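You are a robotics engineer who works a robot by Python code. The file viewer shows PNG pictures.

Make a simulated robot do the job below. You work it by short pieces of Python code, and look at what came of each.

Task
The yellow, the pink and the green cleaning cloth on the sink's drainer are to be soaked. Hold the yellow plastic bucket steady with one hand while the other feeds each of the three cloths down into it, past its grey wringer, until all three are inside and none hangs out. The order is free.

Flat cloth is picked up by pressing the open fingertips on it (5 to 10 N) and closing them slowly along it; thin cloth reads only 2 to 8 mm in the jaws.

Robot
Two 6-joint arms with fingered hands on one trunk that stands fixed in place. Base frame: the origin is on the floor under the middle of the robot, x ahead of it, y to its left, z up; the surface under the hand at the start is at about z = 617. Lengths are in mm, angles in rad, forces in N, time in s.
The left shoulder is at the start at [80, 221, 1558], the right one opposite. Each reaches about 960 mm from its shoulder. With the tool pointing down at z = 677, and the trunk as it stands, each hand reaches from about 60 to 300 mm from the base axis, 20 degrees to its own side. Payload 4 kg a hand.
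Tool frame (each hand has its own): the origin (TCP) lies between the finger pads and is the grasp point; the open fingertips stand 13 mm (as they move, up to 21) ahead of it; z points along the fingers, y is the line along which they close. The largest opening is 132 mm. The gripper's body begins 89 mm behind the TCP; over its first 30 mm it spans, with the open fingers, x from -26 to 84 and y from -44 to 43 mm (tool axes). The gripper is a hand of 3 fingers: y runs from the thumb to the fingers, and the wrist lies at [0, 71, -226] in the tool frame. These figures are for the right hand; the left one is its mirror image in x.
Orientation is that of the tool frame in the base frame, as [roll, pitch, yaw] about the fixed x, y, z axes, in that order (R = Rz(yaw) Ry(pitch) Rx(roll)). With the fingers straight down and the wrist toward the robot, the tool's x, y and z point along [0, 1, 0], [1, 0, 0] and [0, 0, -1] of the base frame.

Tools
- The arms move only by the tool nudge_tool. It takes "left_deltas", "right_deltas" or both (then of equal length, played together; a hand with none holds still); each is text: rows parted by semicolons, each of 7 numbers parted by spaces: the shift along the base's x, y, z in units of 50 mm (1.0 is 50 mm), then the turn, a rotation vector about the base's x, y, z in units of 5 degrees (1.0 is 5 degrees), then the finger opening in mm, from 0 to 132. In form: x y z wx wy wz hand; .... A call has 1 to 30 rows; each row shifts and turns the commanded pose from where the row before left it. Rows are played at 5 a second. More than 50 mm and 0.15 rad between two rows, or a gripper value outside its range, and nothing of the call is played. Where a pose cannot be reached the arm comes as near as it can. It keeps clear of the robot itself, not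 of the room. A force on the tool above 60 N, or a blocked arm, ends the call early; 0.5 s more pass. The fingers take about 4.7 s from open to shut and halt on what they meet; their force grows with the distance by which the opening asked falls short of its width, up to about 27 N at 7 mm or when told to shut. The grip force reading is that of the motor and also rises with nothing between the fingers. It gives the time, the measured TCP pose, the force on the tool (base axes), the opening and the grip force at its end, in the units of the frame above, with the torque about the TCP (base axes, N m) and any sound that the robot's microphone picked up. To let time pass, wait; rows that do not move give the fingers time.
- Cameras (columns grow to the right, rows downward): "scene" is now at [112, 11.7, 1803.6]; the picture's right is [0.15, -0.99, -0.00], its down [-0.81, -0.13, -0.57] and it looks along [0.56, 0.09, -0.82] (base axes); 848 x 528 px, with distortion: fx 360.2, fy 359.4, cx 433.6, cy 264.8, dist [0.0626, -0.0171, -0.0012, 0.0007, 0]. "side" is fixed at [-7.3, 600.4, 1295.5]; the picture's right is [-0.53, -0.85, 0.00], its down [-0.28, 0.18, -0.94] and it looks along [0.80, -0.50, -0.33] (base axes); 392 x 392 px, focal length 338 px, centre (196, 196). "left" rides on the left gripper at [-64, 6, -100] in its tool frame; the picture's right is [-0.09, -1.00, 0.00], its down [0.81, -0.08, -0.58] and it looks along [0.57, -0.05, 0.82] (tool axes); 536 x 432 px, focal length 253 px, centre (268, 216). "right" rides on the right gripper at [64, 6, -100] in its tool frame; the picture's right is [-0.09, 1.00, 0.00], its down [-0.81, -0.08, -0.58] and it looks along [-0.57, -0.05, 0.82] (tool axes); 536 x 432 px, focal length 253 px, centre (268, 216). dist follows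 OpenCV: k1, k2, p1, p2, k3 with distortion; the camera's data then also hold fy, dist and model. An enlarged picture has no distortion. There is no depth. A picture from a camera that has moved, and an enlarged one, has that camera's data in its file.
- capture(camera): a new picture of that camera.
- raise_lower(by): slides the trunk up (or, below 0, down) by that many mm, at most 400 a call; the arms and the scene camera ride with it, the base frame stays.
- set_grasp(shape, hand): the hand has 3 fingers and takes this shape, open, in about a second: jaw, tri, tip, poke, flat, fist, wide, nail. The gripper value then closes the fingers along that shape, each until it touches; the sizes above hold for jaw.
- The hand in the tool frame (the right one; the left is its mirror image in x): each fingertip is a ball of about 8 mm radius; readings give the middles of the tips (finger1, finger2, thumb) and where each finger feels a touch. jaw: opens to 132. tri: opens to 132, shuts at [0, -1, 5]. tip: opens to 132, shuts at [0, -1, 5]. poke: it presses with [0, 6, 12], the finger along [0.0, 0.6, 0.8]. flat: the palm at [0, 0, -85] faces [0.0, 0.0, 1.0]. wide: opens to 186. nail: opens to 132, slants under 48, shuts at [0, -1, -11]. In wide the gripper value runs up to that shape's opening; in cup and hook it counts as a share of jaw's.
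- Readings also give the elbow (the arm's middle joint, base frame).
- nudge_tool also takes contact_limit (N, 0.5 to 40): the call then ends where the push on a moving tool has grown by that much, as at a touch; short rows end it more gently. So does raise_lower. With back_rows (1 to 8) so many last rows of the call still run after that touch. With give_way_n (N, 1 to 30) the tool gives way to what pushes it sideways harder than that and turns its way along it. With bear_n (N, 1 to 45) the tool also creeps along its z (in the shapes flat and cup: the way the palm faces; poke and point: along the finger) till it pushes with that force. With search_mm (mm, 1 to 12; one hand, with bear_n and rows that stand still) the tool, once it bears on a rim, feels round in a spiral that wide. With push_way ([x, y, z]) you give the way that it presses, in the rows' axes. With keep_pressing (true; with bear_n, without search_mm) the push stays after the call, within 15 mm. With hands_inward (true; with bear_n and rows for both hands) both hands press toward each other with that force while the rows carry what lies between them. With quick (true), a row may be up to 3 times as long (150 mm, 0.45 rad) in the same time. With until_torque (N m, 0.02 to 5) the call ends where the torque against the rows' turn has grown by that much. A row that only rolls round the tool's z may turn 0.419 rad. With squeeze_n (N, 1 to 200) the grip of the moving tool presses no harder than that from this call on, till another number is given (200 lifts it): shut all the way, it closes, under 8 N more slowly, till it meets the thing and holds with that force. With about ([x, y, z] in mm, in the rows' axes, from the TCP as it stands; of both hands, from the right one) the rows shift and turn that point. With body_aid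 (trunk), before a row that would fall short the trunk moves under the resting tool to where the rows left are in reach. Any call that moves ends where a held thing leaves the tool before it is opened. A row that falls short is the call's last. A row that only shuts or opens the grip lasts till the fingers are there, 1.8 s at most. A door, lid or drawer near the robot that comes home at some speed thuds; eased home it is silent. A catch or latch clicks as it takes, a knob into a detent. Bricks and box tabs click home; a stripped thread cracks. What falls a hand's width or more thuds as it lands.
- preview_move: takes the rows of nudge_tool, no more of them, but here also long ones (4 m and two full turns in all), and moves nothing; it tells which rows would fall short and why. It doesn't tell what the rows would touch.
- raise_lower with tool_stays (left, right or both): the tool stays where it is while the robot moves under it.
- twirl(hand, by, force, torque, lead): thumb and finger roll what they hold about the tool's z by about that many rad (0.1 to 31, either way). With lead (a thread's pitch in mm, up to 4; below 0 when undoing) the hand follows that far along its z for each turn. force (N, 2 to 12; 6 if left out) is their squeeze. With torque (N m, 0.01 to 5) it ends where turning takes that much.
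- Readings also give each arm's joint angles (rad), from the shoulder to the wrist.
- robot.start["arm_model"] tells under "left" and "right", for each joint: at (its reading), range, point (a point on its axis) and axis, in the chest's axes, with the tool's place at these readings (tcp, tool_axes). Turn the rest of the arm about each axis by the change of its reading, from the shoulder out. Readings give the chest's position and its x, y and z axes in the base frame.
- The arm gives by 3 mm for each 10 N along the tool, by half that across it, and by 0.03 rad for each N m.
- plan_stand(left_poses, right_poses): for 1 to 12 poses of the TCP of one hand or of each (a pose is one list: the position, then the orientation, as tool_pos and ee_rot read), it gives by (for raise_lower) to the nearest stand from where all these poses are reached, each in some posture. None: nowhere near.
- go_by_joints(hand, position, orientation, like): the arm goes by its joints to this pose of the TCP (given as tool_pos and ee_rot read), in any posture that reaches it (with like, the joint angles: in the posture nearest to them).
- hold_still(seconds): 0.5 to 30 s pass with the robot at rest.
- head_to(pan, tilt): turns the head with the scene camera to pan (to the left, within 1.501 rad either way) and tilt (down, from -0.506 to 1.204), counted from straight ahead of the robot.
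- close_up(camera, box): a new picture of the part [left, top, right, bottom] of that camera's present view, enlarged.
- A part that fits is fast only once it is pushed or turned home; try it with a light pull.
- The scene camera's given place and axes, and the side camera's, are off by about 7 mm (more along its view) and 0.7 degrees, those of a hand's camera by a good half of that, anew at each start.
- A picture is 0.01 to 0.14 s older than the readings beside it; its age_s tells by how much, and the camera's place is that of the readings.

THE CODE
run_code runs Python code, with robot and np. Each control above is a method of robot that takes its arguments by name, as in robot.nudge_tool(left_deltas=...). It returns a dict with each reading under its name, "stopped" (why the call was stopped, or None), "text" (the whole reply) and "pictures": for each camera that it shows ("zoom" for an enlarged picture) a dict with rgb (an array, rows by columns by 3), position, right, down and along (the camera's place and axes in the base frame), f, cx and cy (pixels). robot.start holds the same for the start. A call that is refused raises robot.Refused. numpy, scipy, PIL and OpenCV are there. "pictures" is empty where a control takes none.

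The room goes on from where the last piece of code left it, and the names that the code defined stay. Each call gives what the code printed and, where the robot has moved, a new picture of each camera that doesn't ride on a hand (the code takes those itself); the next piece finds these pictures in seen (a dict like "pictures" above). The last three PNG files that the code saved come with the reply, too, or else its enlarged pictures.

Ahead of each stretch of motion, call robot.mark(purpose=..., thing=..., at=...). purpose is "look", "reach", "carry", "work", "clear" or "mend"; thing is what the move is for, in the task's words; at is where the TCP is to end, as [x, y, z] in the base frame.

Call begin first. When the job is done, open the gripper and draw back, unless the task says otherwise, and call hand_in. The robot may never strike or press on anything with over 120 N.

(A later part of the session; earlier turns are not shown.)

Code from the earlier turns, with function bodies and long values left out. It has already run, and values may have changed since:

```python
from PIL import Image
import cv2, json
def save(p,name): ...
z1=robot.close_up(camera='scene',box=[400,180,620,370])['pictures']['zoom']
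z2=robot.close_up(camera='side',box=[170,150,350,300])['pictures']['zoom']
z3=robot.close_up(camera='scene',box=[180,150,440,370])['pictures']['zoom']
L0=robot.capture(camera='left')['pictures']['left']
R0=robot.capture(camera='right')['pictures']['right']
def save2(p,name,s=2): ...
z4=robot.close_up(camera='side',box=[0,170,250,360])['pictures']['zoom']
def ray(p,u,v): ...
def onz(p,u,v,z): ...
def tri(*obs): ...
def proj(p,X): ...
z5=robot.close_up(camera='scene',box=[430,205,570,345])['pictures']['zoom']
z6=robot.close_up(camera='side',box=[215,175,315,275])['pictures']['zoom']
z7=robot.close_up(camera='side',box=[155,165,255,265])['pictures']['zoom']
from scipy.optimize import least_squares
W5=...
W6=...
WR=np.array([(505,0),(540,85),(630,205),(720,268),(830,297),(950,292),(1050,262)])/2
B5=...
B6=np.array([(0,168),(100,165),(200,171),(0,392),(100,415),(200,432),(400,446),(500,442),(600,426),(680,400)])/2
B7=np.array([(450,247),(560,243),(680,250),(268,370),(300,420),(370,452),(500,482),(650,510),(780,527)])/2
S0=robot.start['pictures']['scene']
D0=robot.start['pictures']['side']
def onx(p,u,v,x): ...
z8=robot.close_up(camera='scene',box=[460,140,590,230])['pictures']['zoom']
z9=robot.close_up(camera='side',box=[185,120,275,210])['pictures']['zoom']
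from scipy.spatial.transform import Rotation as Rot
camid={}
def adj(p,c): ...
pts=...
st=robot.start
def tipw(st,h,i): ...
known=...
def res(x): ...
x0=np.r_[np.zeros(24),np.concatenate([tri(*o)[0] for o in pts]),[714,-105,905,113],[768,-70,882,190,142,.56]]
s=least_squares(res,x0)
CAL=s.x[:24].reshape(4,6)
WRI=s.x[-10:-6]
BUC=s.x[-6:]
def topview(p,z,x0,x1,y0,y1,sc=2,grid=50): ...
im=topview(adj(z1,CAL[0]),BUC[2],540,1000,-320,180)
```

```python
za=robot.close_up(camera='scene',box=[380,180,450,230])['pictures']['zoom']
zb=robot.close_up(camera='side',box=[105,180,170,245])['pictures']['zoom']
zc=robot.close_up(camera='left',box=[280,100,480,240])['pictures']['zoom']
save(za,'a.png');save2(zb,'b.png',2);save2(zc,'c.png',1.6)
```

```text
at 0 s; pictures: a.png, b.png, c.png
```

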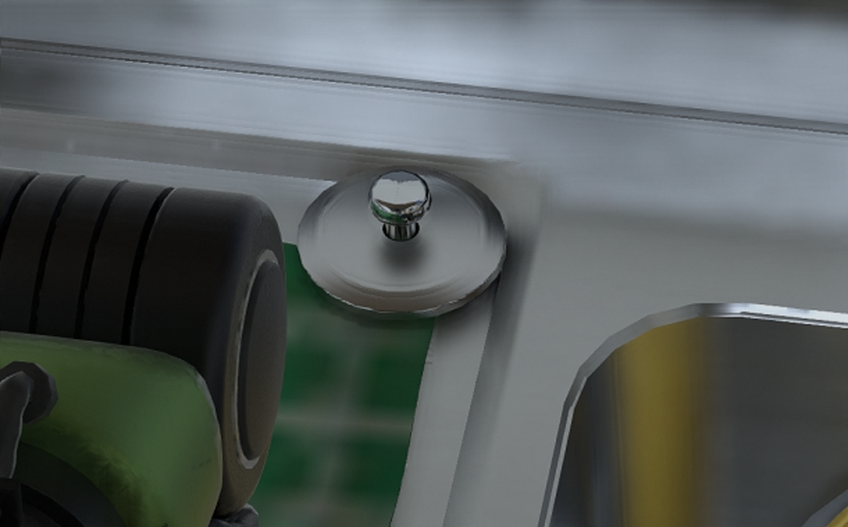

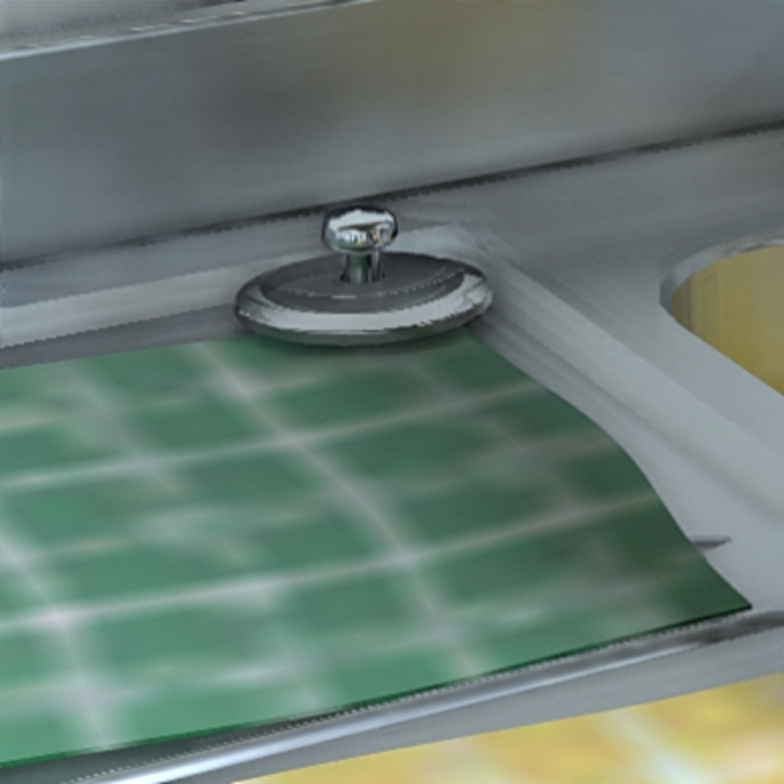

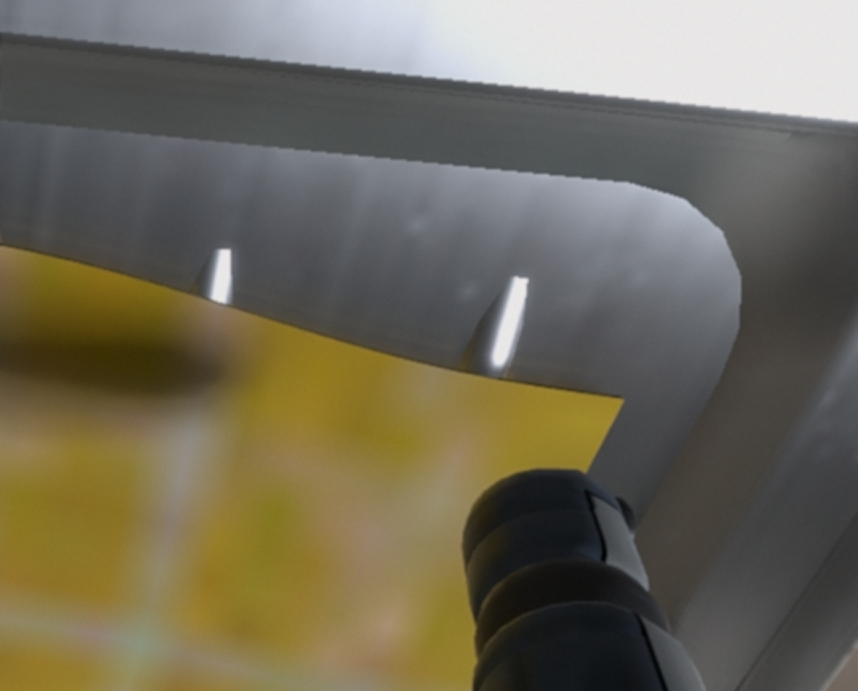

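```python
AM=robot.start['arm_model']
def fk(h,q,chest,cax=np.eye(3)):
    m=AM[h];R=np.eye(3);t=np.zeros(3);P=[]
    for i in range(7):
        a=np.array(m['axis'][i]);p=np.array(m['point'][i]);P.append(R@p+t)
        if np.linalg.norm(a)<.5: continue
        Ri=Rot.from_rotvec(a/np.linalg.norm(a)*(q[i]-m['at'][i])).as_matrix()
        t=R@(p-Ri@p)+t;R=R@Ri
    C=np.array(cax).T
    return C@(R@np.array(m['tcp'])+t)+chest,C@R@np.array(m['tool_axes']).T,np.array(P)@C.T+chest
CAX=np.array(st['chest axes']);CH=np.array(st['chest position'])
print(fk('left',st['left_joint angles'],CH,CAX)[:2])
idx=[0,1,3,4,5,6]
def ik(h,p,R,cz,q0):
    rg=np.array(AM[h]['range'])[idx];ch=np.array([CH[0],CH[1],cz-3])
    def full(x):
        q=np.zeros(7);q[idx]=x;return q
    def f(x):
        a,b,_=fk(h,full(x),ch,CAX);return np.r_[a-p,200*Rot.from_matrix(b@R.T).as_rotvec()]
    x0=np.clip(np.array(q0)[idx],rg[:,0]+1e-3,rg[:,1]-1e-3)
    s=least_squares(f,x0,bounds=(rg[:,0],rg[:,1]));q=full(s.x)
    return q,np.linalg.norm(s.fun),fk(h,q,ch,CAX)[2]
RD=np.array([[0,1,0],[1,0,0],[0,0,-1.]]).T
def ori(yaw,tilt=0,td=0):
    # yaw from the start; fingers swung by tilt toward the compass direction td
    ax=np.array([np.sin(np.radians(td)),-np.cos(np.radians(td)),0])
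    return Rot.from_rotvec(ax*np.radians(tilt)).as_matrix()@Rot.from_euler('z',yaw,degrees=True).as_matrix()@RD
print(ori(90,20))
a=adj(z5,CAL[0])
for z in (780,790,800,810): print(z,onz(a,630/1.5,437/1.5,z),onz(a,527/1.5,510/1.5,z),onz(a,735/1.5,530/1.5,z))
poses=[('Y mid','left',[620,320,908],ori(90)),('Y far','left',[680,316,908],ori(90)),('P mid','left',[625,570,911],ori(90)),('P far','left',[695,560,911],ori(90)),('P far t','left',[695,560,911],ori(120,15,30)),('P near','left',[555,580,911],ori(90)),
('G near','left',[790,325,909],ori(90,10)),('G near15','left',[790,325,909],ori(90,15)),('G mid','left',[850,325,909],ori(90,30)),('G 135','left',[820,325,909],ori(135,15,45)),('G180','left',[840,325,909],ori(180,0)),
('above','left',[835,15,1130],ori(105,25,-10)),('in','left',[835,15,840],ori(105,25,-10)),('in20','left',[835,15,840],ori(110,20,-10)),('hold','right',[686,-203,880],ori(-102))]
for cz in (1350,1300,1250):
    print(cz)
    for n,h,p,R in poses:
        q,e,P=ik(h,np.array(p,float),R,cz,[0,.9,0,.7,0,-1.5,0])
        print('  ',n,q.round(2),round(e,1),'elbow',P[3].round(),'fore',P[4].round(),'wrist',P[5].round())
```

```text
(array([596.206, 219.8  , 944.554]), array([[ 0.   ,  1.   ,  0.004],
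       [ 1.   ,  0.   ,  0.   ],
       [ 0.   ,  0.004, -1.   ]]))
[[-0.94   0.     0.342]
 [ 0.     1.     0.   ]
 [-0.342  0.    -0.94 ]]
780 [763.571 -97.35  780.   ] [705.597 -41.505 780.   ] [ 710.181 -159.698  780.   ]
790 [757.228 -96.258 790.   ] [699.822 -40.959 790.   ] [ 704.362 -157.996  790.   ]
800 [750.886 -95.166 800.   ] [694.047 -40.414 800.   ] [ 698.542 -156.294  800.   ]
810 [744.544 -94.074 810.   ] [688.272 -39.868 810.   ] [ 692.722 -154.592  810.   ]
1350
   Y mid [ 0.31  0.56  0.    1.36  0.75 -2.01  1.58] 6.3 elbow [ 299.  289. 1049.] fore [ 409.  324. 1051.] wrist [ 618.  390. 1131.]
   Y far [ 0.27  0.74  0.    1.05  0.72 -1.91  1.51] 0.0 elbow [ 350.  295. 1097.] fore [ 461.  326. 1083.] wrist [ 680.  387. 1134.]
   P mid [ 0.66  1.15  0.    0.26  0.56 -1.84  0.95] 0.0 elbow [ 362.  438. 1229.] fore [ 443.  501. 1174.] wrist [ 625.  641. 1137.]
   P far [ 0.59  1.19  0.    0.21  0.57 -1.68  0.96] 31.8 elbow [ 380.  420. 1242.] fore [ 465.  476. 1186.] wrist [ 656.  603. 1146.]
   P far t [ 0.61  0.84  0.    0.86  0.72 -1.52  1.42] 0.0 elbow [ 327.  394. 1124.] fore [ 420.  459. 1100.] wrist [ 609.  592. 1129.]
   P near [ 0.73  1.05  0.    0.42  0.55 -2.01  0.95] 27.6 elbow [ 335.  450. 1194.] fore [ 413.  521. 1146.] wrist [ 585.  676. 1123.]
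   G near [ 0.26  1.17  0.    0.21  0.72 -1.44  1.13] 4.2 elbow [ 427.  311. 1235.] fore [ 524.  336. 1176.] wrist [ 745.  394. 1132.]
   G near15 [ 0.26  0.99  0.    0.55  0.74 -1.53  1.18] 0.0 elbow [ 403.  307. 1175.] fore [ 507.  335. 1134.] wrist [ 732.  396. 1127.]
   G mid [ 0.26  1.13  0.    0.21  0.88 -1.21  0.84] 1.6 elbow [ 422.  311. 1220.] fore [ 516.  336. 1158.] wrist [ 735.  395. 1105.]
   G 135 [ 0.17  0.89  0.    0.75  0.49 -1.07  1.98] 0.0 elbow [ 390.  274. 1141.] fore [ 500.  294. 1111.] wrist [ 729.  334. 1127.]
   G180 [ 0.15  1.17  0.    0.21  0.15 -0.67  2.91] 6.3 elbow [ 435.  274. 1236.] fore [ 534.  289. 1178.] wrist [ 760.  323. 1134.]
   above [-0.18  1.03  0.    1.05  0.63 -1.35  1.97] 0.0 elbow [ 414.  157. 1187.] fore [ 526.  136. 1208.] wrist [ 726.   99. 1322.]
   in [-0.19  1.02  0.    0.21  1.03 -0.73  1.24] 6.9 elbow [ 412.  157. 1183.] fore [ 501.  140. 1110.] wrist [ 717.   99. 1033.]
   in20 [-0.19  1.03  0.    0.21  0.97 -0.71  1.4 ] 12.8 elbow [ 414.  155. 1187.] fore [ 504.  137. 1116.] wrist [ 720.   95. 1041.]
   hold [ 0.08  0.63  0.    1.16  0.69 -1.66  1.81] 0.0 elbow [ 331. -243. 1067.] fore [ 445. -253. 1054.] wrist [ 671. -272. 1106.]
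1300
   Y mid [ 0.31  0.57  0.    1.47  0.8  -2.01  1.69] 27.2 elbow [ 301.  290. 1001.] fore [ 410.  325. 1016.] wrist [ 608.  388. 1122.]
   Y far [ 0.27  0.77  0.    1.14  0.75 -2.    1.59] 0.0 elbow [ 357.  297. 1055.] fore [ 469.  328. 1056.] wrist [ 680.  387. 1134.]
   P mid [ 0.66  1.11  0.    0.49  0.6  -2.01  1.06] 4.1 elbow [ 358.  435. 1163.] fore [ 446.  502. 1128.] wrist [ 630.  644. 1135.]
   P far [ 0.59  1.25  0.    0.21  0.58 -1.76  1.01] 23.7 elbow [ 385.  424. 1216.] fore [ 473.  482. 1167.] wrist [ 665.  610. 1143.]
   P far t [ 0.61  0.85  0.    0.97  0.72 -1.62  1.5 ] 0.0 elbow [ 330.  396. 1079.] fore [ 425.  463. 1070.] wrist [ 609.  592. 1129.]
   P near [ 0.74  1.31  0.    0.03  0.53 -1.95  0.88] 36.5 elbow [ 355.  469. 1236.] fore [ 428.  535. 1175.] wrist [ 596.  687. 1122.]
   G near [ 0.26  1.1   0.    0.49  0.72 -1.62  1.28] 0.0 elbow [ 419.  309. 1162.] fore [ 526.  337. 1126.] wrist [ 751.  396. 1131.]
   G near15 [ 0.26  0.98  0.    0.73  0.74 -1.65  1.29] 0.0 elbow [ 399.  306. 1118.] fore [ 509.  336. 1096.] wrist [ 732.  396. 1127.]
   G mid [ 0.26  1.01  0.    0.59  0.82 -1.39  1.05] 0.0 elbow [ 406.  307. 1131.] fore [ 513.  336. 1097.] wrist [ 737.  396. 1104.]
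   G 135 [ 0.17  0.9   0.    0.88  0.46 -1.19  2.05] 0.0 elbow [ 391.  275. 1093.] fore [ 505.  294. 1079.] wrist [ 729.  334. 1127.]
   G180 [ 0.15  1.14  0.    0.43  0.13 -0.88  2.94] 0.0 elbow [ 431.  274. 1175.] fore [ 539.  290. 1136.] wrist [ 769.  325. 1135.]
   above [-0.18  1.11  0.    1.05  0.62 -1.41  2.01] 0.0 elbow [ 425.  155. 1163.] fore [ 535.  135. 1193.] wrist [ 726.   99. 1322.]
   in [-0.18  0.91  0.    0.58  0.83 -0.9   1.53] 0.0 elbow [ 393.  161. 1098.] fore [ 498.  142. 1051.] wrist [ 726.   99. 1032.]
   in20 [-0.19  1.01  0.    0.41  0.82 -0.85  1.62] 0.0 elbow [ 410.  157. 1129.] fore [ 511.  138. 1075.] wrist [ 737.   94. 1040.]
   hold [ 0.08  0.66  0.    1.26  0.71 -1.76  1.89] 0.0 elbow [ 338. -244. 1024.] fore [ 454. -254. 1026.] wrist [ 671. -272. 1106.]
1250
   Y mid [ 0.32  0.59  0.    1.57  0.86 -2.01  1.79] 45.8 elbow [306. 294. 956.] fore [413. 329. 984.] wrist [ 598.  389. 1112.]
   Y far [ 0.27  0.8   0.    1.21  0.79 -2.01  1.7 ] 19.1 elbow [ 364.  299. 1014.] fore [ 475.  330. 1026.] wrist [ 678.  387. 1125.]
   P mid [ 0.66  1.28  0.    0.27  0.59 -2.01  1.05] 14.6 elbow [ 372.  446. 1177.] fore [ 458.  512. 1137.] wrist [ 643.  654. 1132.]
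   P far [ 0.59  1.32  0.    0.21  0.59 -1.84  1.05] 17.9 elbow [ 389.  427. 1191.] fore [ 479.  487. 1149.] wrist [ 672.  616. 1141.]
   P far t [ 0.61  0.89  0.    1.05  0.73 -1.71  1.58] 0.0 elbow [ 337.  401. 1040.] fore [ 432.  467. 1045.] wrist [ 609.  592. 1129.]
   P near [ 0.73  1.38  0.    0.03  0.54 -2.01  0.94] 44.0 elbow [ 358.  470. 1211.] fore [ 434.  538. 1156.] wrist [ 605.  692. 1119.]
   G near [ 0.26  1.1   0.    0.65  0.73 -1.73  1.38] 0.0 elbow [ 419.  309. 1110.] fore [ 529.  338. 1091.] wrist [ 751.  396. 1131.]
   G near15 [ 0.26  1.    0.    0.83  0.75 -1.74  1.38] 0.0 elbow [ 403.  307. 1076.] fore [ 515.  337. 1067.] wrist [ 732.  396. 1127.]
   G mid [ 0.26  1.01  0.    0.74  0.81 -1.49  1.16] 0.0 elbow [ 406.  307. 1080.] fore [ 516.  337. 1063.] wrist [ 737.  396. 1104.]
   G 135 [ 0.17  0.93  0.    0.97  0.44 -1.3   2.1 ] 0.0 elbow [ 398.  276. 1054.] fore [ 512.  296. 1053.] wrist [ 729.  334. 1127.]
   G180 [ 0.15  1.12  0.    0.6   0.11 -1.04  2.97] 0.0 elbow [ 429.  273. 1119.] fore [ 542.  290. 1099.] wrist [ 769.  325. 1135.]
   above [-0.18  1.19  0.    1.03  0.62 -1.46  2.05] 0.0 elbow [ 436.  153. 1145.] fore [ 544.  133. 1181.] wrist [ 726.   99. 1322.]
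   in [-0.18  0.88  0.    0.78  0.74 -1.02  1.68] 0.0 elbow [ 387.  162. 1038.] fore [ 498.  142. 1010.] wrist [ 726.   99. 1032.]
   in20 [-0.19  0.94  0.    0.68  0.71 -1.01  1.8 ] 0.0 elbow [ 399.  159. 1058.] fore [ 509.  138. 1027.] wrist [ 737.   94. 1040.]
   hold [ 0.08  0.7   0.    1.33  0.72 -1.85  1.97] 0.0 elbow [ 350. -245.  986.] fore [ 464. -255. 1001.] wrist [ 671. -272. 1106.]
at 0 s; pictures: none, as the robot has not moved
```

```python
from scipy.interpolate import PchipInterpolator
last=dict(robot.start)
def pose(h,r=None):
    r=r or last
    return np.array(r[h+'_tool_pos'],float),Rot.from_euler('xyz',r[h+'_ee_rot']).as_matrix()
def path(h,wps,n,w0,start=None,ease=True):
    p0,R0_=start or pose(h)
    P=[p0]+[np.array(w[0],float) for w in wps];Rs=[R0_]+[w[1] for w in wps];W=[w0]+[w[2] for w in wps]
    V=[Rot.from_matrix(R@R0_.T).as_rotvec() for R in Rs]
    d=[0]
    for i in range(1,len(P)): d.append(d[-1]+max(np.linalg.norm(P[i]-P[i-1]),300*np.linalg.norm(V[i]-V[i-1]),1))
    f=PchipInterpolator(d,np.c_[P,V,W])
    v=np.ones(n)
    if ease and n>=5:
        k=min(3,n//3)
        for i in range(k): v[i]=v[-1-i]=(i+1)/(k+1)
    X=f(np.r_[0,np.cumsum(v)]/v.sum()*d[-1])
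    return [(x[:3],Rot.from_rotvec(x[3:6]).as_matrix()@R0_,float(np.clip(x[6],0,132))) for x in X]
def rows(T):
    out=[]
    for a,b in zip(T[:-1],T[1:]):
        dp=(b[0]-a[0])/50;dr=np.degrees(Rot.from_matrix(b[1]@a[1].T).as_rotvec())/5
        out.append(' '.join('%.4f'%x for x in (*dp,*dr))+' %.1f'%b[2])
    return '; '.join(out)
def check(h,T,cz=None,every=3):
    q=last[h+'_joint angles'];cz=cz or last['chest position'][2]
    for i,(p,R,w) in enumerate(T):
        q=np.array(q,float);q[3]=max(q[3],.45)
        q,e,P=ik(h,p,R,cz,q)
        if i%every==0 or i==len(T)-1 or e>.5: print(i,p.round(),q.round(2),round(e,1),'elbow',P[3].round(),'wrist',P[5].round())
def do(r,hs=('left','right')):
    global last
    last={**last,**r}
    print('t',r.get('t'),'stopped',r['stopped'],'chest',last['chest position'])
    for h in hs:
        print(h,*[f"{k}={r.get(h+'_'+k)}" for k in ('tool_pos','ee_rot','wrist_force','moment','width','gripper_force','fingertips','joint angles')])
    for k in r:
        if k not in robot.start: print('  ',k,':',r[k])
    return r
TL=path('left',[([667,312,965],ori(90,12),115)],16,132)
TR=path('right',[([686,-203,962],ori(-102),70)],16,132)
check('left',TL);check('right',TR)
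for cz in (1500,1400,1315):
    check('left',TL[-1:],cz);check('right',TR[-1:],cz)
for t in (0,2,4): check('left',[(np.array([667,316,910.]),ori(90,t),0)],1315)
print(robot.preview_move(left_deltas=rows(TL),right_deltas=rows(TR))['text'])
```

```text
0 [600. 222. 942.] [ 0.    0.71  0.    0.59 -0.   -2.   -0.  ] 0.0 elbow [ 352.  221. 1296.] wrist [ 671.  222. 1168.]
3 [607. 232. 945.] [ 0.05  0.72  0.    0.59  0.11 -1.98  0.13] 0.0 elbow [ 353.  233. 1298.] wrist [ 673.  249. 1172.]
6 [623. 253. 950.] [ 0.13  0.7   0.    0.64  0.32 -1.92  0.4 ] 0.0 elbow [ 347.  256. 1294.] wrist [ 668.  298. 1178.]
9 [639. 274. 955.] [ 0.2   0.66  0.    0.73  0.5  -1.83  0.68] 0.0 elbow [ 332.  272. 1282.] wrist [ 655.  339. 1182.]
12 [654. 295. 961.] [ 0.26  0.6   0.    0.84  0.65 -1.69  0.94] 0.0 elbow [ 313.  282. 1268.] wrist [ 636.  368. 1185.]
15 [666. 310. 965.] [ 0.29  0.55  0.    0.92  0.72 -1.55  1.13] 0.0 elbow [ 299.  285. 1257.] wrist [ 622.  382. 1186.]
16 [667. 312. 965.] [ 0.29  0.55  0.    0.93  0.72 -1.53  1.15] 0.0 elbow [ 298.  286. 1256.] wrist [ 620.  383. 1186.]
0 [ 600. -222.  942.] [ 0.    0.71  0.    0.59 -0.   -2.   -0.  ] 0.0 elbow [ 352. -222. 1296.] wrist [ 671. -222. 1168.]
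3 [ 610. -220.  944.] [ 0.02  0.77  0.    0.49  0.13 -1.94  0.19] 0.0 elbow [ 367. -228. 1312.] wrist [ 680. -235. 1170.]
6 [ 630. -216.  949.] [ 0.06  0.85  0.    0.35  0.36 -1.8   0.53] 0.0 elbow [ 384. -239. 1336.] wrist [ 688. -257. 1175.]
9 [ 650. -211.  954.] [ 0.08  0.81  0.    0.43  0.55 -1.68  0.88] 0.0 elbow [ 376. -246. 1325.] wrist [ 686. -272. 1179.]
12 [ 670. -207.  958.] [ 0.09  0.74  0.    0.59  0.68 -1.52  1.24] 0.0 elbow [ 358. -247. 1304.] wrist [ 679. -277. 1184.]
15 [ 684. -203.  962.] [ 0.09  0.69  0.    0.69  0.71 -1.37  1.51] 0.0 elbow [ 345. -245. 1290.] wrist [ 672. -273. 1187.]
16 [ 686. -203.  962.] [ 0.08  0.68  0.    0.7   0.71 -1.35  1.54] 0.0 elbow [ 343. -244. 1288.] wrist [ 671. -272. 1188.]
0 [667. 312. 965.] [ 0.29  0.53  0.    1.14  0.73 -1.67  1.28] 0.0 elbow [ 291.  284. 1192.] wrist [ 620.  383. 1186.]
0 [ 686. -203.  962.] [ 0.08  0.63  0.    0.97  0.69 -1.51  1.68] 0.0 elbow [ 330. -243. 1216.] wrist [ 671. -272. 1188.]
0 [667. 312. 965.] [ 0.29  0.56  0.    1.37  0.76 -1.87  1.46] 0.0 elbow [ 301.  287. 1100.] wrist [ 620.  383. 1186.]
0 [ 686. -203.  962.] [ 0.08  0.65  0.    1.23  0.7  -1.72  1.86] 0.0 elbow [ 335. -244. 1121.] wrist [ 671. -272. 1188.]
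0 [667. 312. 965.] [ 0.29  0.64  0.    1.49  0.82 -2.01  1.62] 1.3 elbow [ 323.  293. 1035.] wrist [ 620.  383. 1185.]
0 [ 686. -203.  962.] [ 0.08  0.72  0.    1.35  0.73 -1.87  2.  ] 0.0 elbow [ 354. -245. 1056.] wrist [ 671. -272. 1188.]
0 [667. 316. 910.] [ 0.28  0.72  0.    1.19  0.75 -2.01  1.59] 0.3 elbow [ 345.  295. 1056.] wrist [ 667.  387. 1136.]
0 [667. 316. 910.] [ 0.28  0.7   0.    1.23  0.76 -2.    1.58] 0.0 elbow [ 339.  295. 1050.] wrist [ 659.  387. 1136.]
0 [667. 316. 910.] [ 0.28  0.68  0.    1.27  0.76 -1.99  1.57] 0.0 elbow [ 333.  294. 1044.] wrist [ 651.  387. 1135.]
every row is in reach
left fingertips at the last pose, as now bent (base frame): [[679.0, 385.0, 963.0], [655.0, 385.0, 958.0], [667.0, 236.0, 961.0]]
right fingertips at the last pose, as now bent (base frame): [[680.0, -276.0, 959.0], [657.0, -271.0, 959.0], [700.0, -128.0, 960.0]]
at 0 s; pictures: scene, side
```

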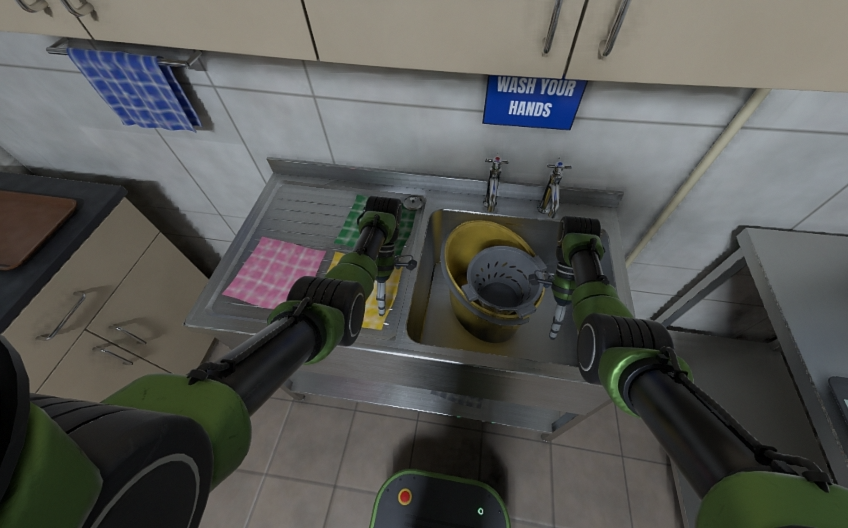

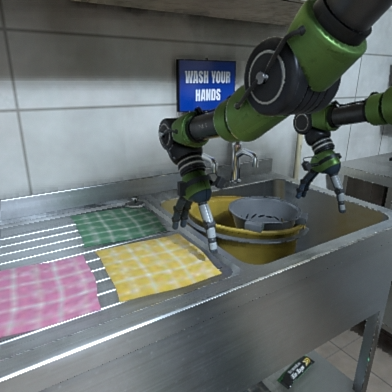

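```python
TL=path('left',[([670,314,952],ori(90,10),115)],16,132)
TR=path('right',[([686,-203,960],ori(-102),70)],16,132)
robot.mark(purpose='reach',thing='yellow plastic bucket (right hand) and yellow cloth (left hand)',at=[686,-203,960])
r=do(robot.nudge_tool(left_deltas=rows(TL),right_deltas=rows(TR)))
R1=robot.capture(camera='right')['pictures']['right'];L1=robot.capture(camera='left')['pictures']['left']
def overlay(p,c,s=2,extra=()):
    q=adj(p,c);im=cv2.resize(p['rgb'],None,fx=s,fy=s,interpolation=cv2.INTER_CUBIC)
    def dot(X,col,rad=2):
        if (np.array(X)-q['position'])@q['along']>20:
            u=proj(q,X)*s
            if np.all(np.abs(u)<5000): cv2.circle(im,(int(u[0]),int(u[1])),rad,col,-1)
    for t in np.radians(np.arange(0,360,4)):
        dot([WRI[0]+WRI[3]*np.cos(t),WRI[1]+WRI[3]*np.sin(t),WRI[2]],(255,0,0))
        a,b=BUC[3]*np.cos(t),BUC[4]*np.sin(t);c_,s_=np.cos(BUC[5]),np.sin(BUC[5])
        dot([BUC[0]+a*c_-b*s_,BUC[1]+a*s_+b*c_,BUC[2]],(0,255,255))
    for X in extra: dot(X,(255,0,255),4)
    return Image.fromarray(im)
overlay(R1,CAL[3]).save('a.png');save2(L1,'b.png')
```

```text
t 4.5 stopped None chest [4.3, -0.6, 1558.9]
left tool_pos=[668.3, 311.8, 953.9] ee_rot=[3.138, 0.175, -3.141] wrist_force=[0.3, -0.2, -0.5] moment=[-0.01, 0.02, -0.03] width=114.4 gripper_force=0.1 fingertips=[[-11.5, 64.4, 5.0], [12.1, 65.2, 5.1], [0.0, -67.2, 4.1]] joint angles=[0.286, 0.572, 0.0, 0.859, 0.712, -1.515, 1.147]
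right tool_pos=[685.4, -200.3, 962.7] ee_rot=[-3.141, 0.002, -0.206] wrist_force=[0.6, 0.1, -0.7] moment=[-0.02, 0.03, -0.01] width=68.7 gripper_force=0.1 fingertips=[[12.1, 42.0, 5.4], [-12.4, 41.5, 4.8], [0.1, -43.4, 3.9]] joint angles=[0.084, 0.644, 0.0, 0.768, 0.71, -1.37, 1.56]
   left joints allow a turn about the tool's z of : [0.873, -1.571]
   right joints allow a turn about the tool's z of : [1.222, -0.349]
at 5 s; pictures: scene, side, a.png, b.png
```

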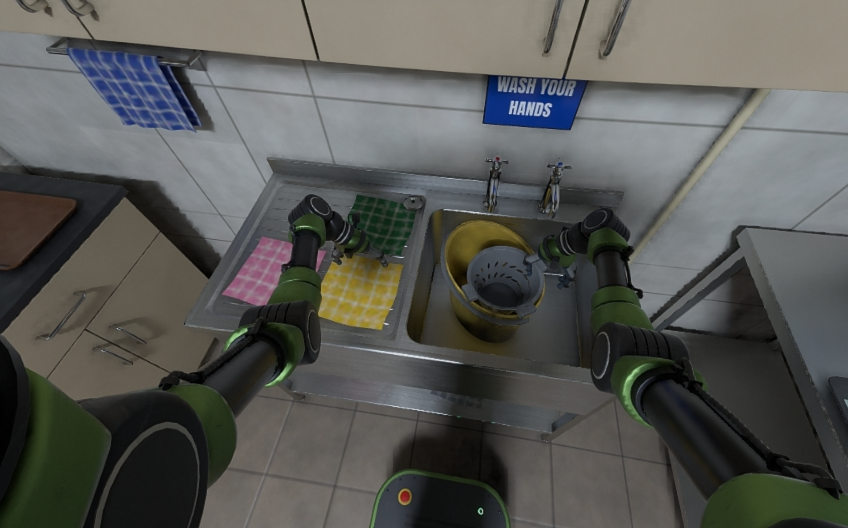

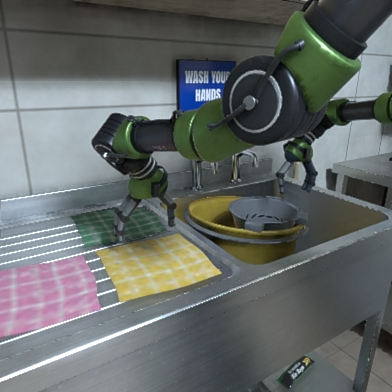

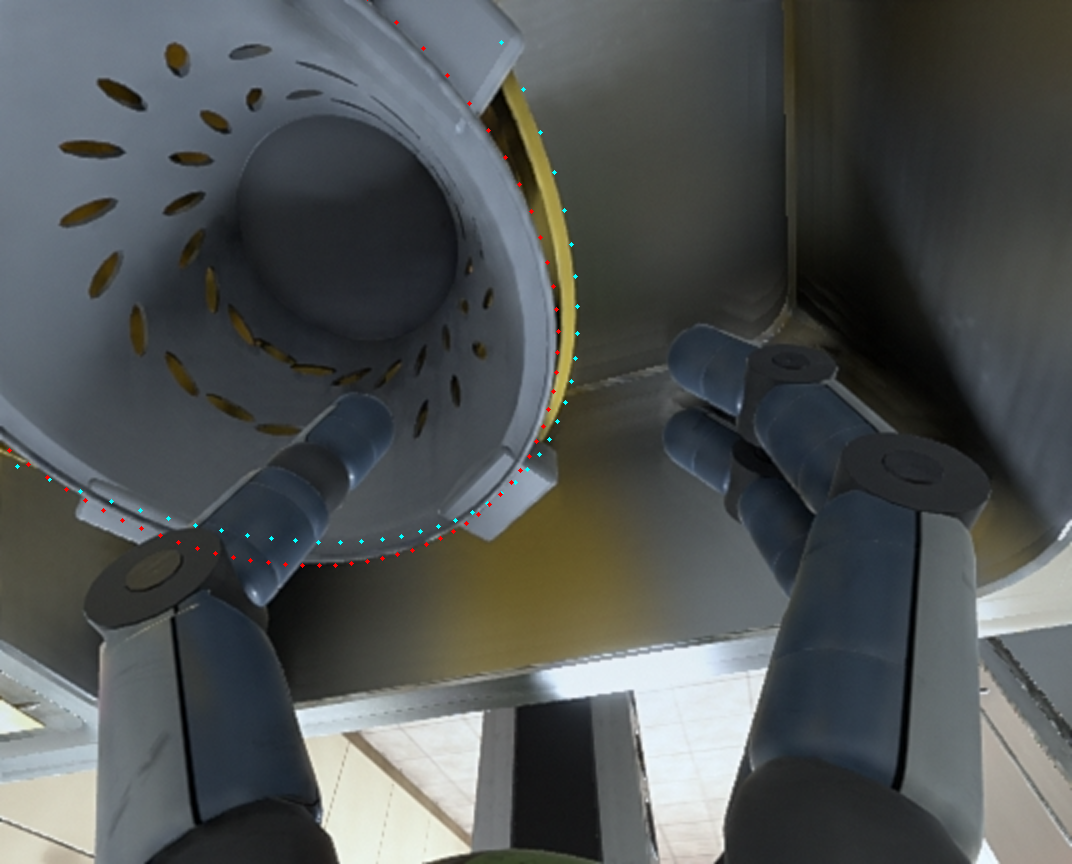

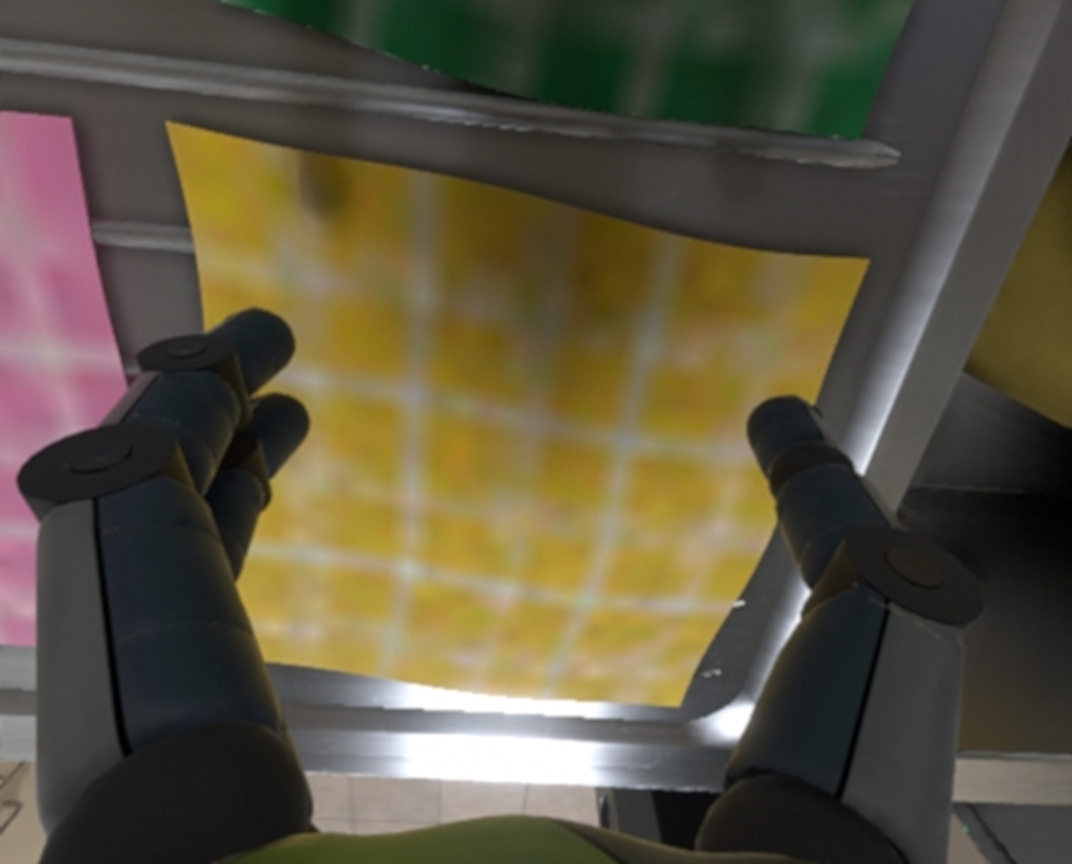

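```python
S1=seen['scene']
zg=robot.close_up(camera='scene',box=[300,170,470,290])['pictures']['zoom']
robot.mark(purpose='reach',thing='yellow plastic bucket',at=[688,-198,863])
r=do(robot.raise_lower(by=-235,tool_stays='both'))
R2=robot.capture(camera='right')['pictures']['right']
overlay(R2,CAL[3]).save('a.png')
Image.fromarray(topview(adj(zg,CAL[0]),898,650,1060,120,520,2)).save('b.png')
```

```text
t 8.6 stopped None chest [3.5, 0.3, 1324.9]
left tool_pos=[669.1, 313.2, 954.3] ee_rot=[3.138, 0.177, -3.141] wrist_force=[-0.7, -0.4, 0.5] moment=[-0.04, -0.01, 0.02] width=114.4 gripper_force=0.0 fingertips=[[-11.5, 64.4, 5.0], [12.1, 65.2, 5.1], [0.0, -67.2, 4.1]] joint angles=[0.288, 0.63, 0.0, 1.456, 0.799, -2.0, 1.599]
right tool_pos=[683.0, -201.5, 962.5] ee_rot=[-3.141, 0.002, -0.206] wrist_force=[0.0, 0.9, 0.6] moment=[-0.01, 0.0, 0.01] width=68.8 gripper_force=0.1 fingertips=[[12.1, 42.0, 5.4], [-12.4, 41.5, 4.8], [0.1, -43.4, 3.9]] joint angles=[0.086, 0.693, 0.0, 1.379, 0.733, -1.873, 1.99]
at 9 s; pictures: scene, side, a.png, b.png
```

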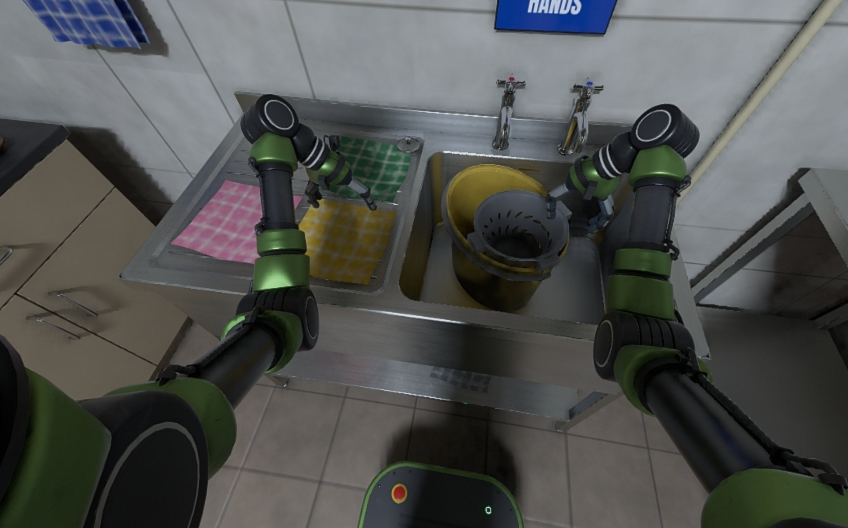

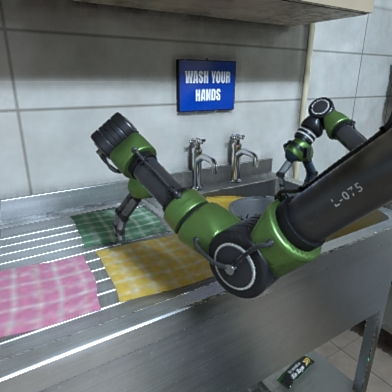

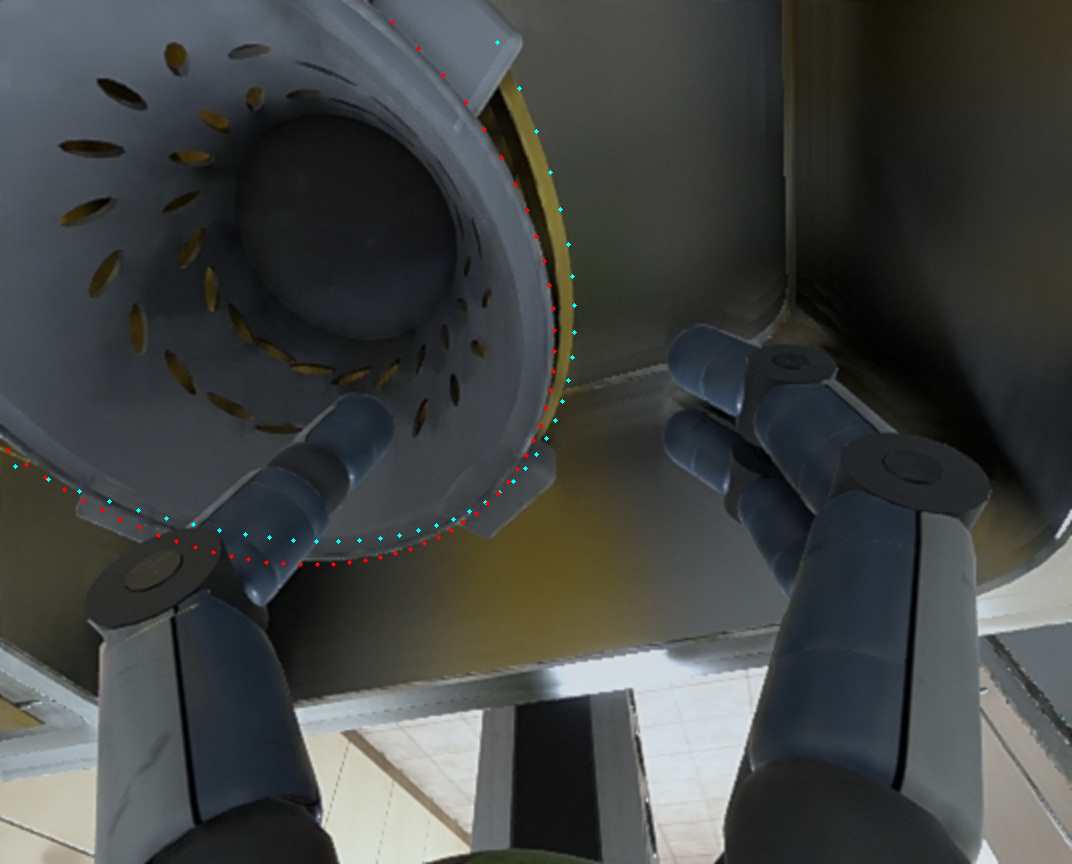

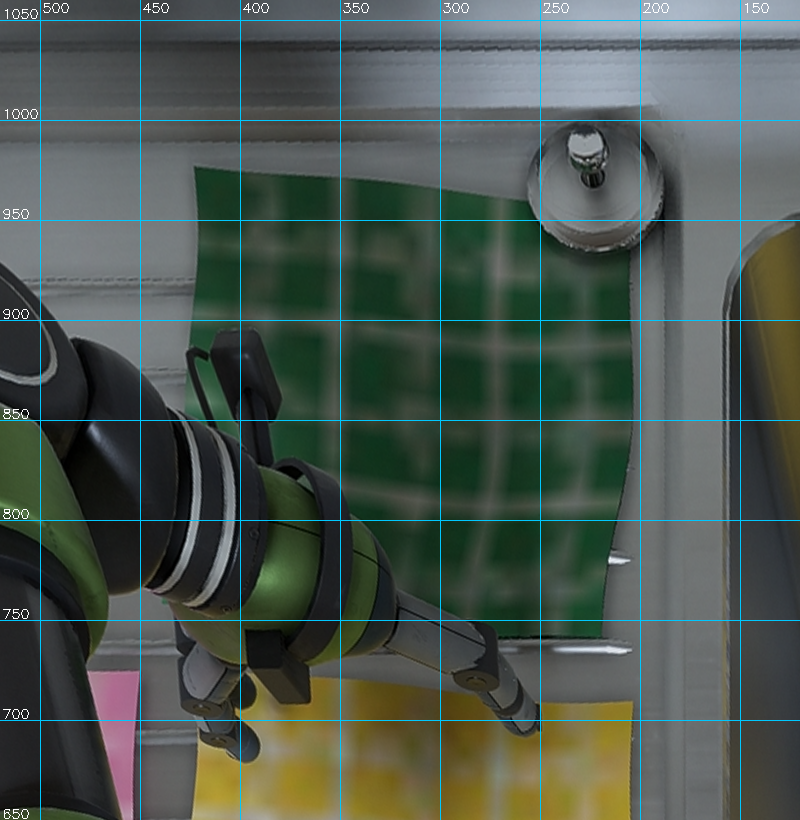

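```python
TR=path('right',[([688,-199,864],ori(-102),58)],8,70)
robot.mark(purpose='reach',thing='yellow plastic bucket',at=[688,-199,864])
r=do(robot.nudge_tool(right_deltas=rows(TR)),['right'])
R3=robot.capture(camera='right')['pictures']['right']
overlay(R3,CAL[3]).save('a.png')
z=robot.close_up(camera='scene',box=[430,150,630,300])['pictures']['zoom'];overlay(z,CAL[0],1.5).save('b.png');ZB0=z
```

```text
t 11.3 stopped None chest [3.4, 0.3, 1324.9]
right tool_pos=[691.0, -197.7, 863.8] ee_rot=[-3.141, 0.002, -0.206] wrist_force=[0.5, -0.1, -0.5] moment=[-0.02, -0.01, 0.02] width=58.4 gripper_force=0.1 fingertips=[[11.6, 38.2, 4.8], [-12.7, 37.3, 5.4], [-0.2, -38.0, 3.7]] joint angles=[0.079, 0.635, 0.0, 1.183, 0.696, -1.679, 1.826]
   right joints allow a turn about the tool's z of : [1.047, -0.698]
at 11 s; pictures: scene, side, a.png, b.png
```

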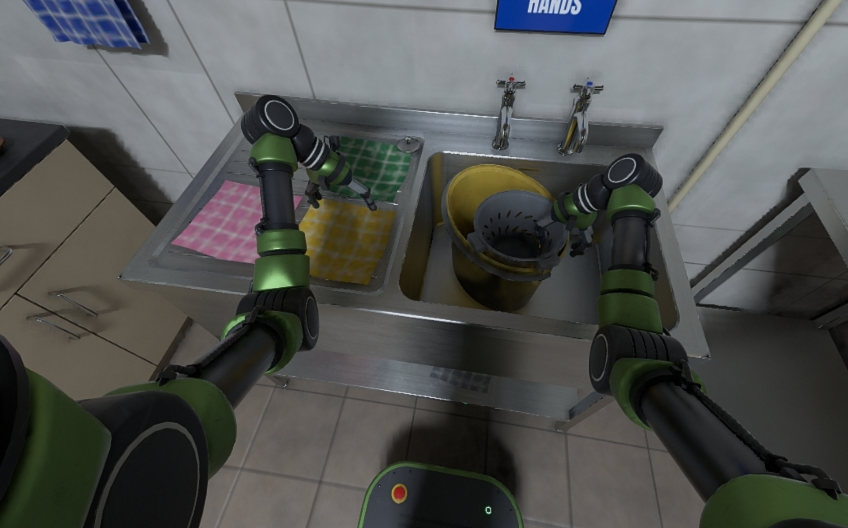

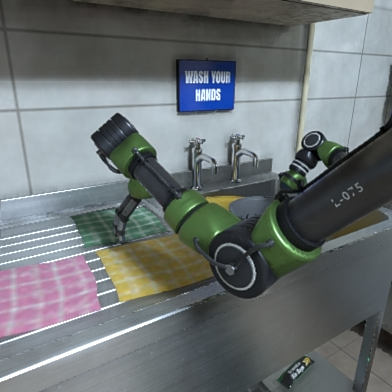

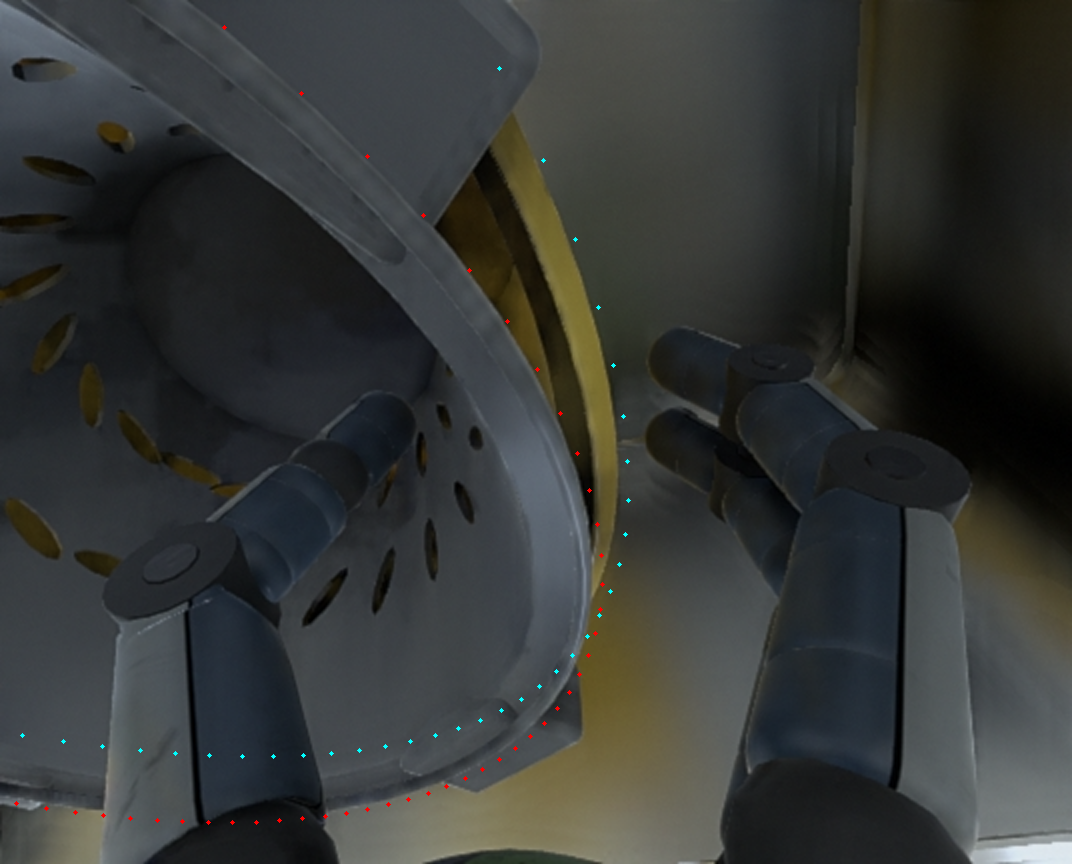

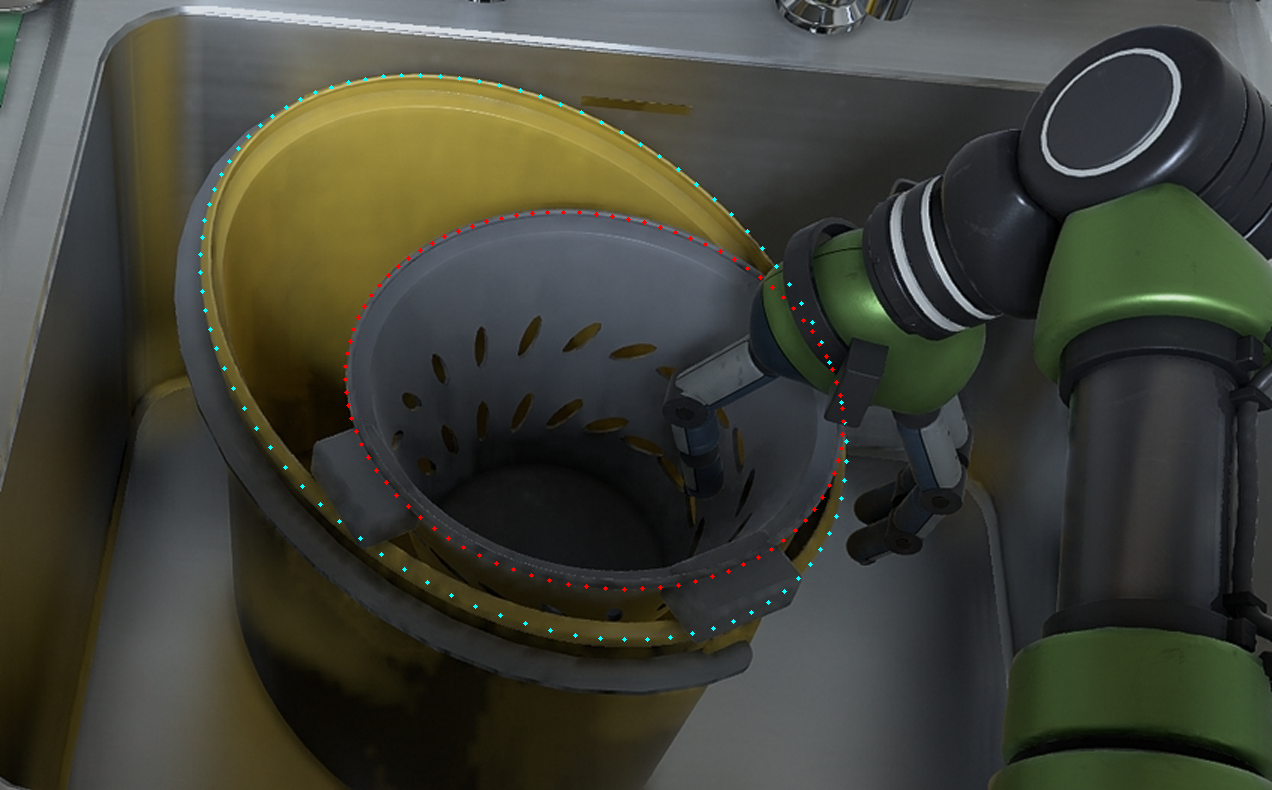

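```python
robot.mark(purpose='work',thing='yellow plastic bucket: hold it steady',at=[691,-198,864])
r=do(robot.nudge_tool(right_deltas='0 0 0 0 0 0 0; 0 0 0 0 0 0 0; 0 0 0 0 0 0 0',squeeze_n=14),['right'])
print(r['text'])
R3=robot.capture(camera='right')['pictures']['right']
overlay(R3,CAL[3]).save('a.png')
z=robot.close_up(camera='scene',box=[430,150,630,300])['pictures']['zoom'];overlay(z,CAL[0],1.5).save('b.png')
```

```text
t 14.0 stopped None chest [3.6, 0.3, 1324.9]
right tool_pos=[691.2, -197.7, 863.4] ee_rot=[-3.141, 0.002, -0.206] wrist_force=[1.8, -0.3, -0.1] moment=[0.02, 0.01, 0.02] width=19.7 gripper_force=14.6 fingertips=[[12.1, 14.0, 5.1], [-12.4, 12.4, 4.5], [1.1, -20.8, 2.4]] joint angles=[0.079, 0.634, 0.0, 1.183, 0.696, -1.677, 1.826]
   left_mean force : [-0.13, 0.01, -0.16]
   right_mean force : [0.1, -0.08, 0.12]
   right_touch : [[9.6, 9.5, 5.1], [-11.3, 8.0, 5.0], [0.0, -14.0, 4.7]]
   right joints allow a turn about the tool's z of : [1.047, -0.698]
t: 14.0
left_tool_pos: [667.9, 312.2, 953.7]
left_ee_rot: [3.138, 0.175, -3.141]
left_wrist_force: [-0.3, 0.0, -0.9]
left_mean force: [-0.13, 0.01, -0.16]
left_moment: [0.02, 0.02, -0.02]
left_width: 114.4
left_gripper_force: 0.1
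left_shape: jaw
left_fingertips: [[-11.5, 64.4, 5.0], [12.1, 65.2, 5.1], [0.0, -67.2, 4.1]]
left_joint angles: [0.288, 0.628, 0.0, 1.456, 0.799, -1.998, 1.599]
left_elbow: [319.3, 294.3, 1045.6]
right_tool_pos: [691.2, -197.7, 863.4]
right_ee_rot: [-3.141, 0.002, -0.206]
right_wrist_force: [1.8, -0.3, -0.1]
right_mean force: [0.1, -0.08, 0.12]
right_moment: [0.02, 0.01, 0.02]
right_width: 19.7
right_gripper_force: 14.6
right_shape: jaw
right_fingertips: [[12.1, 14.0, 5.1], [-12.4, 12.4, 4.5], [1.1, -20.8, 2.4]]
right_touch: [[9.6, 9.5, 5.1], [-11.3, 8.0, 5.0], [0.0, -14.0, 4.7]]
right_joint angles: [0.079, 0.634, 0.0, 1.183, 0.696, -1.677, 1.826]
right_elbow: [331.2, -240.5, 1045.4]
right joints allow a turn about the tool's z of: [1.047, -0.698]
trunk travel left (down, up): [-576.0, 264.0]
chest position: [3.6, 0.3, 1324.9]
chest axes: [[1.0, 0.0001, -0.0037], [-0.0001, 1.0, -0.0003], [0.0037, 0.0003, 1.0]]
head pan, tilt: [0.154, 0.965]
at 14 s; pictures: scene, side, a.png, b.png
```

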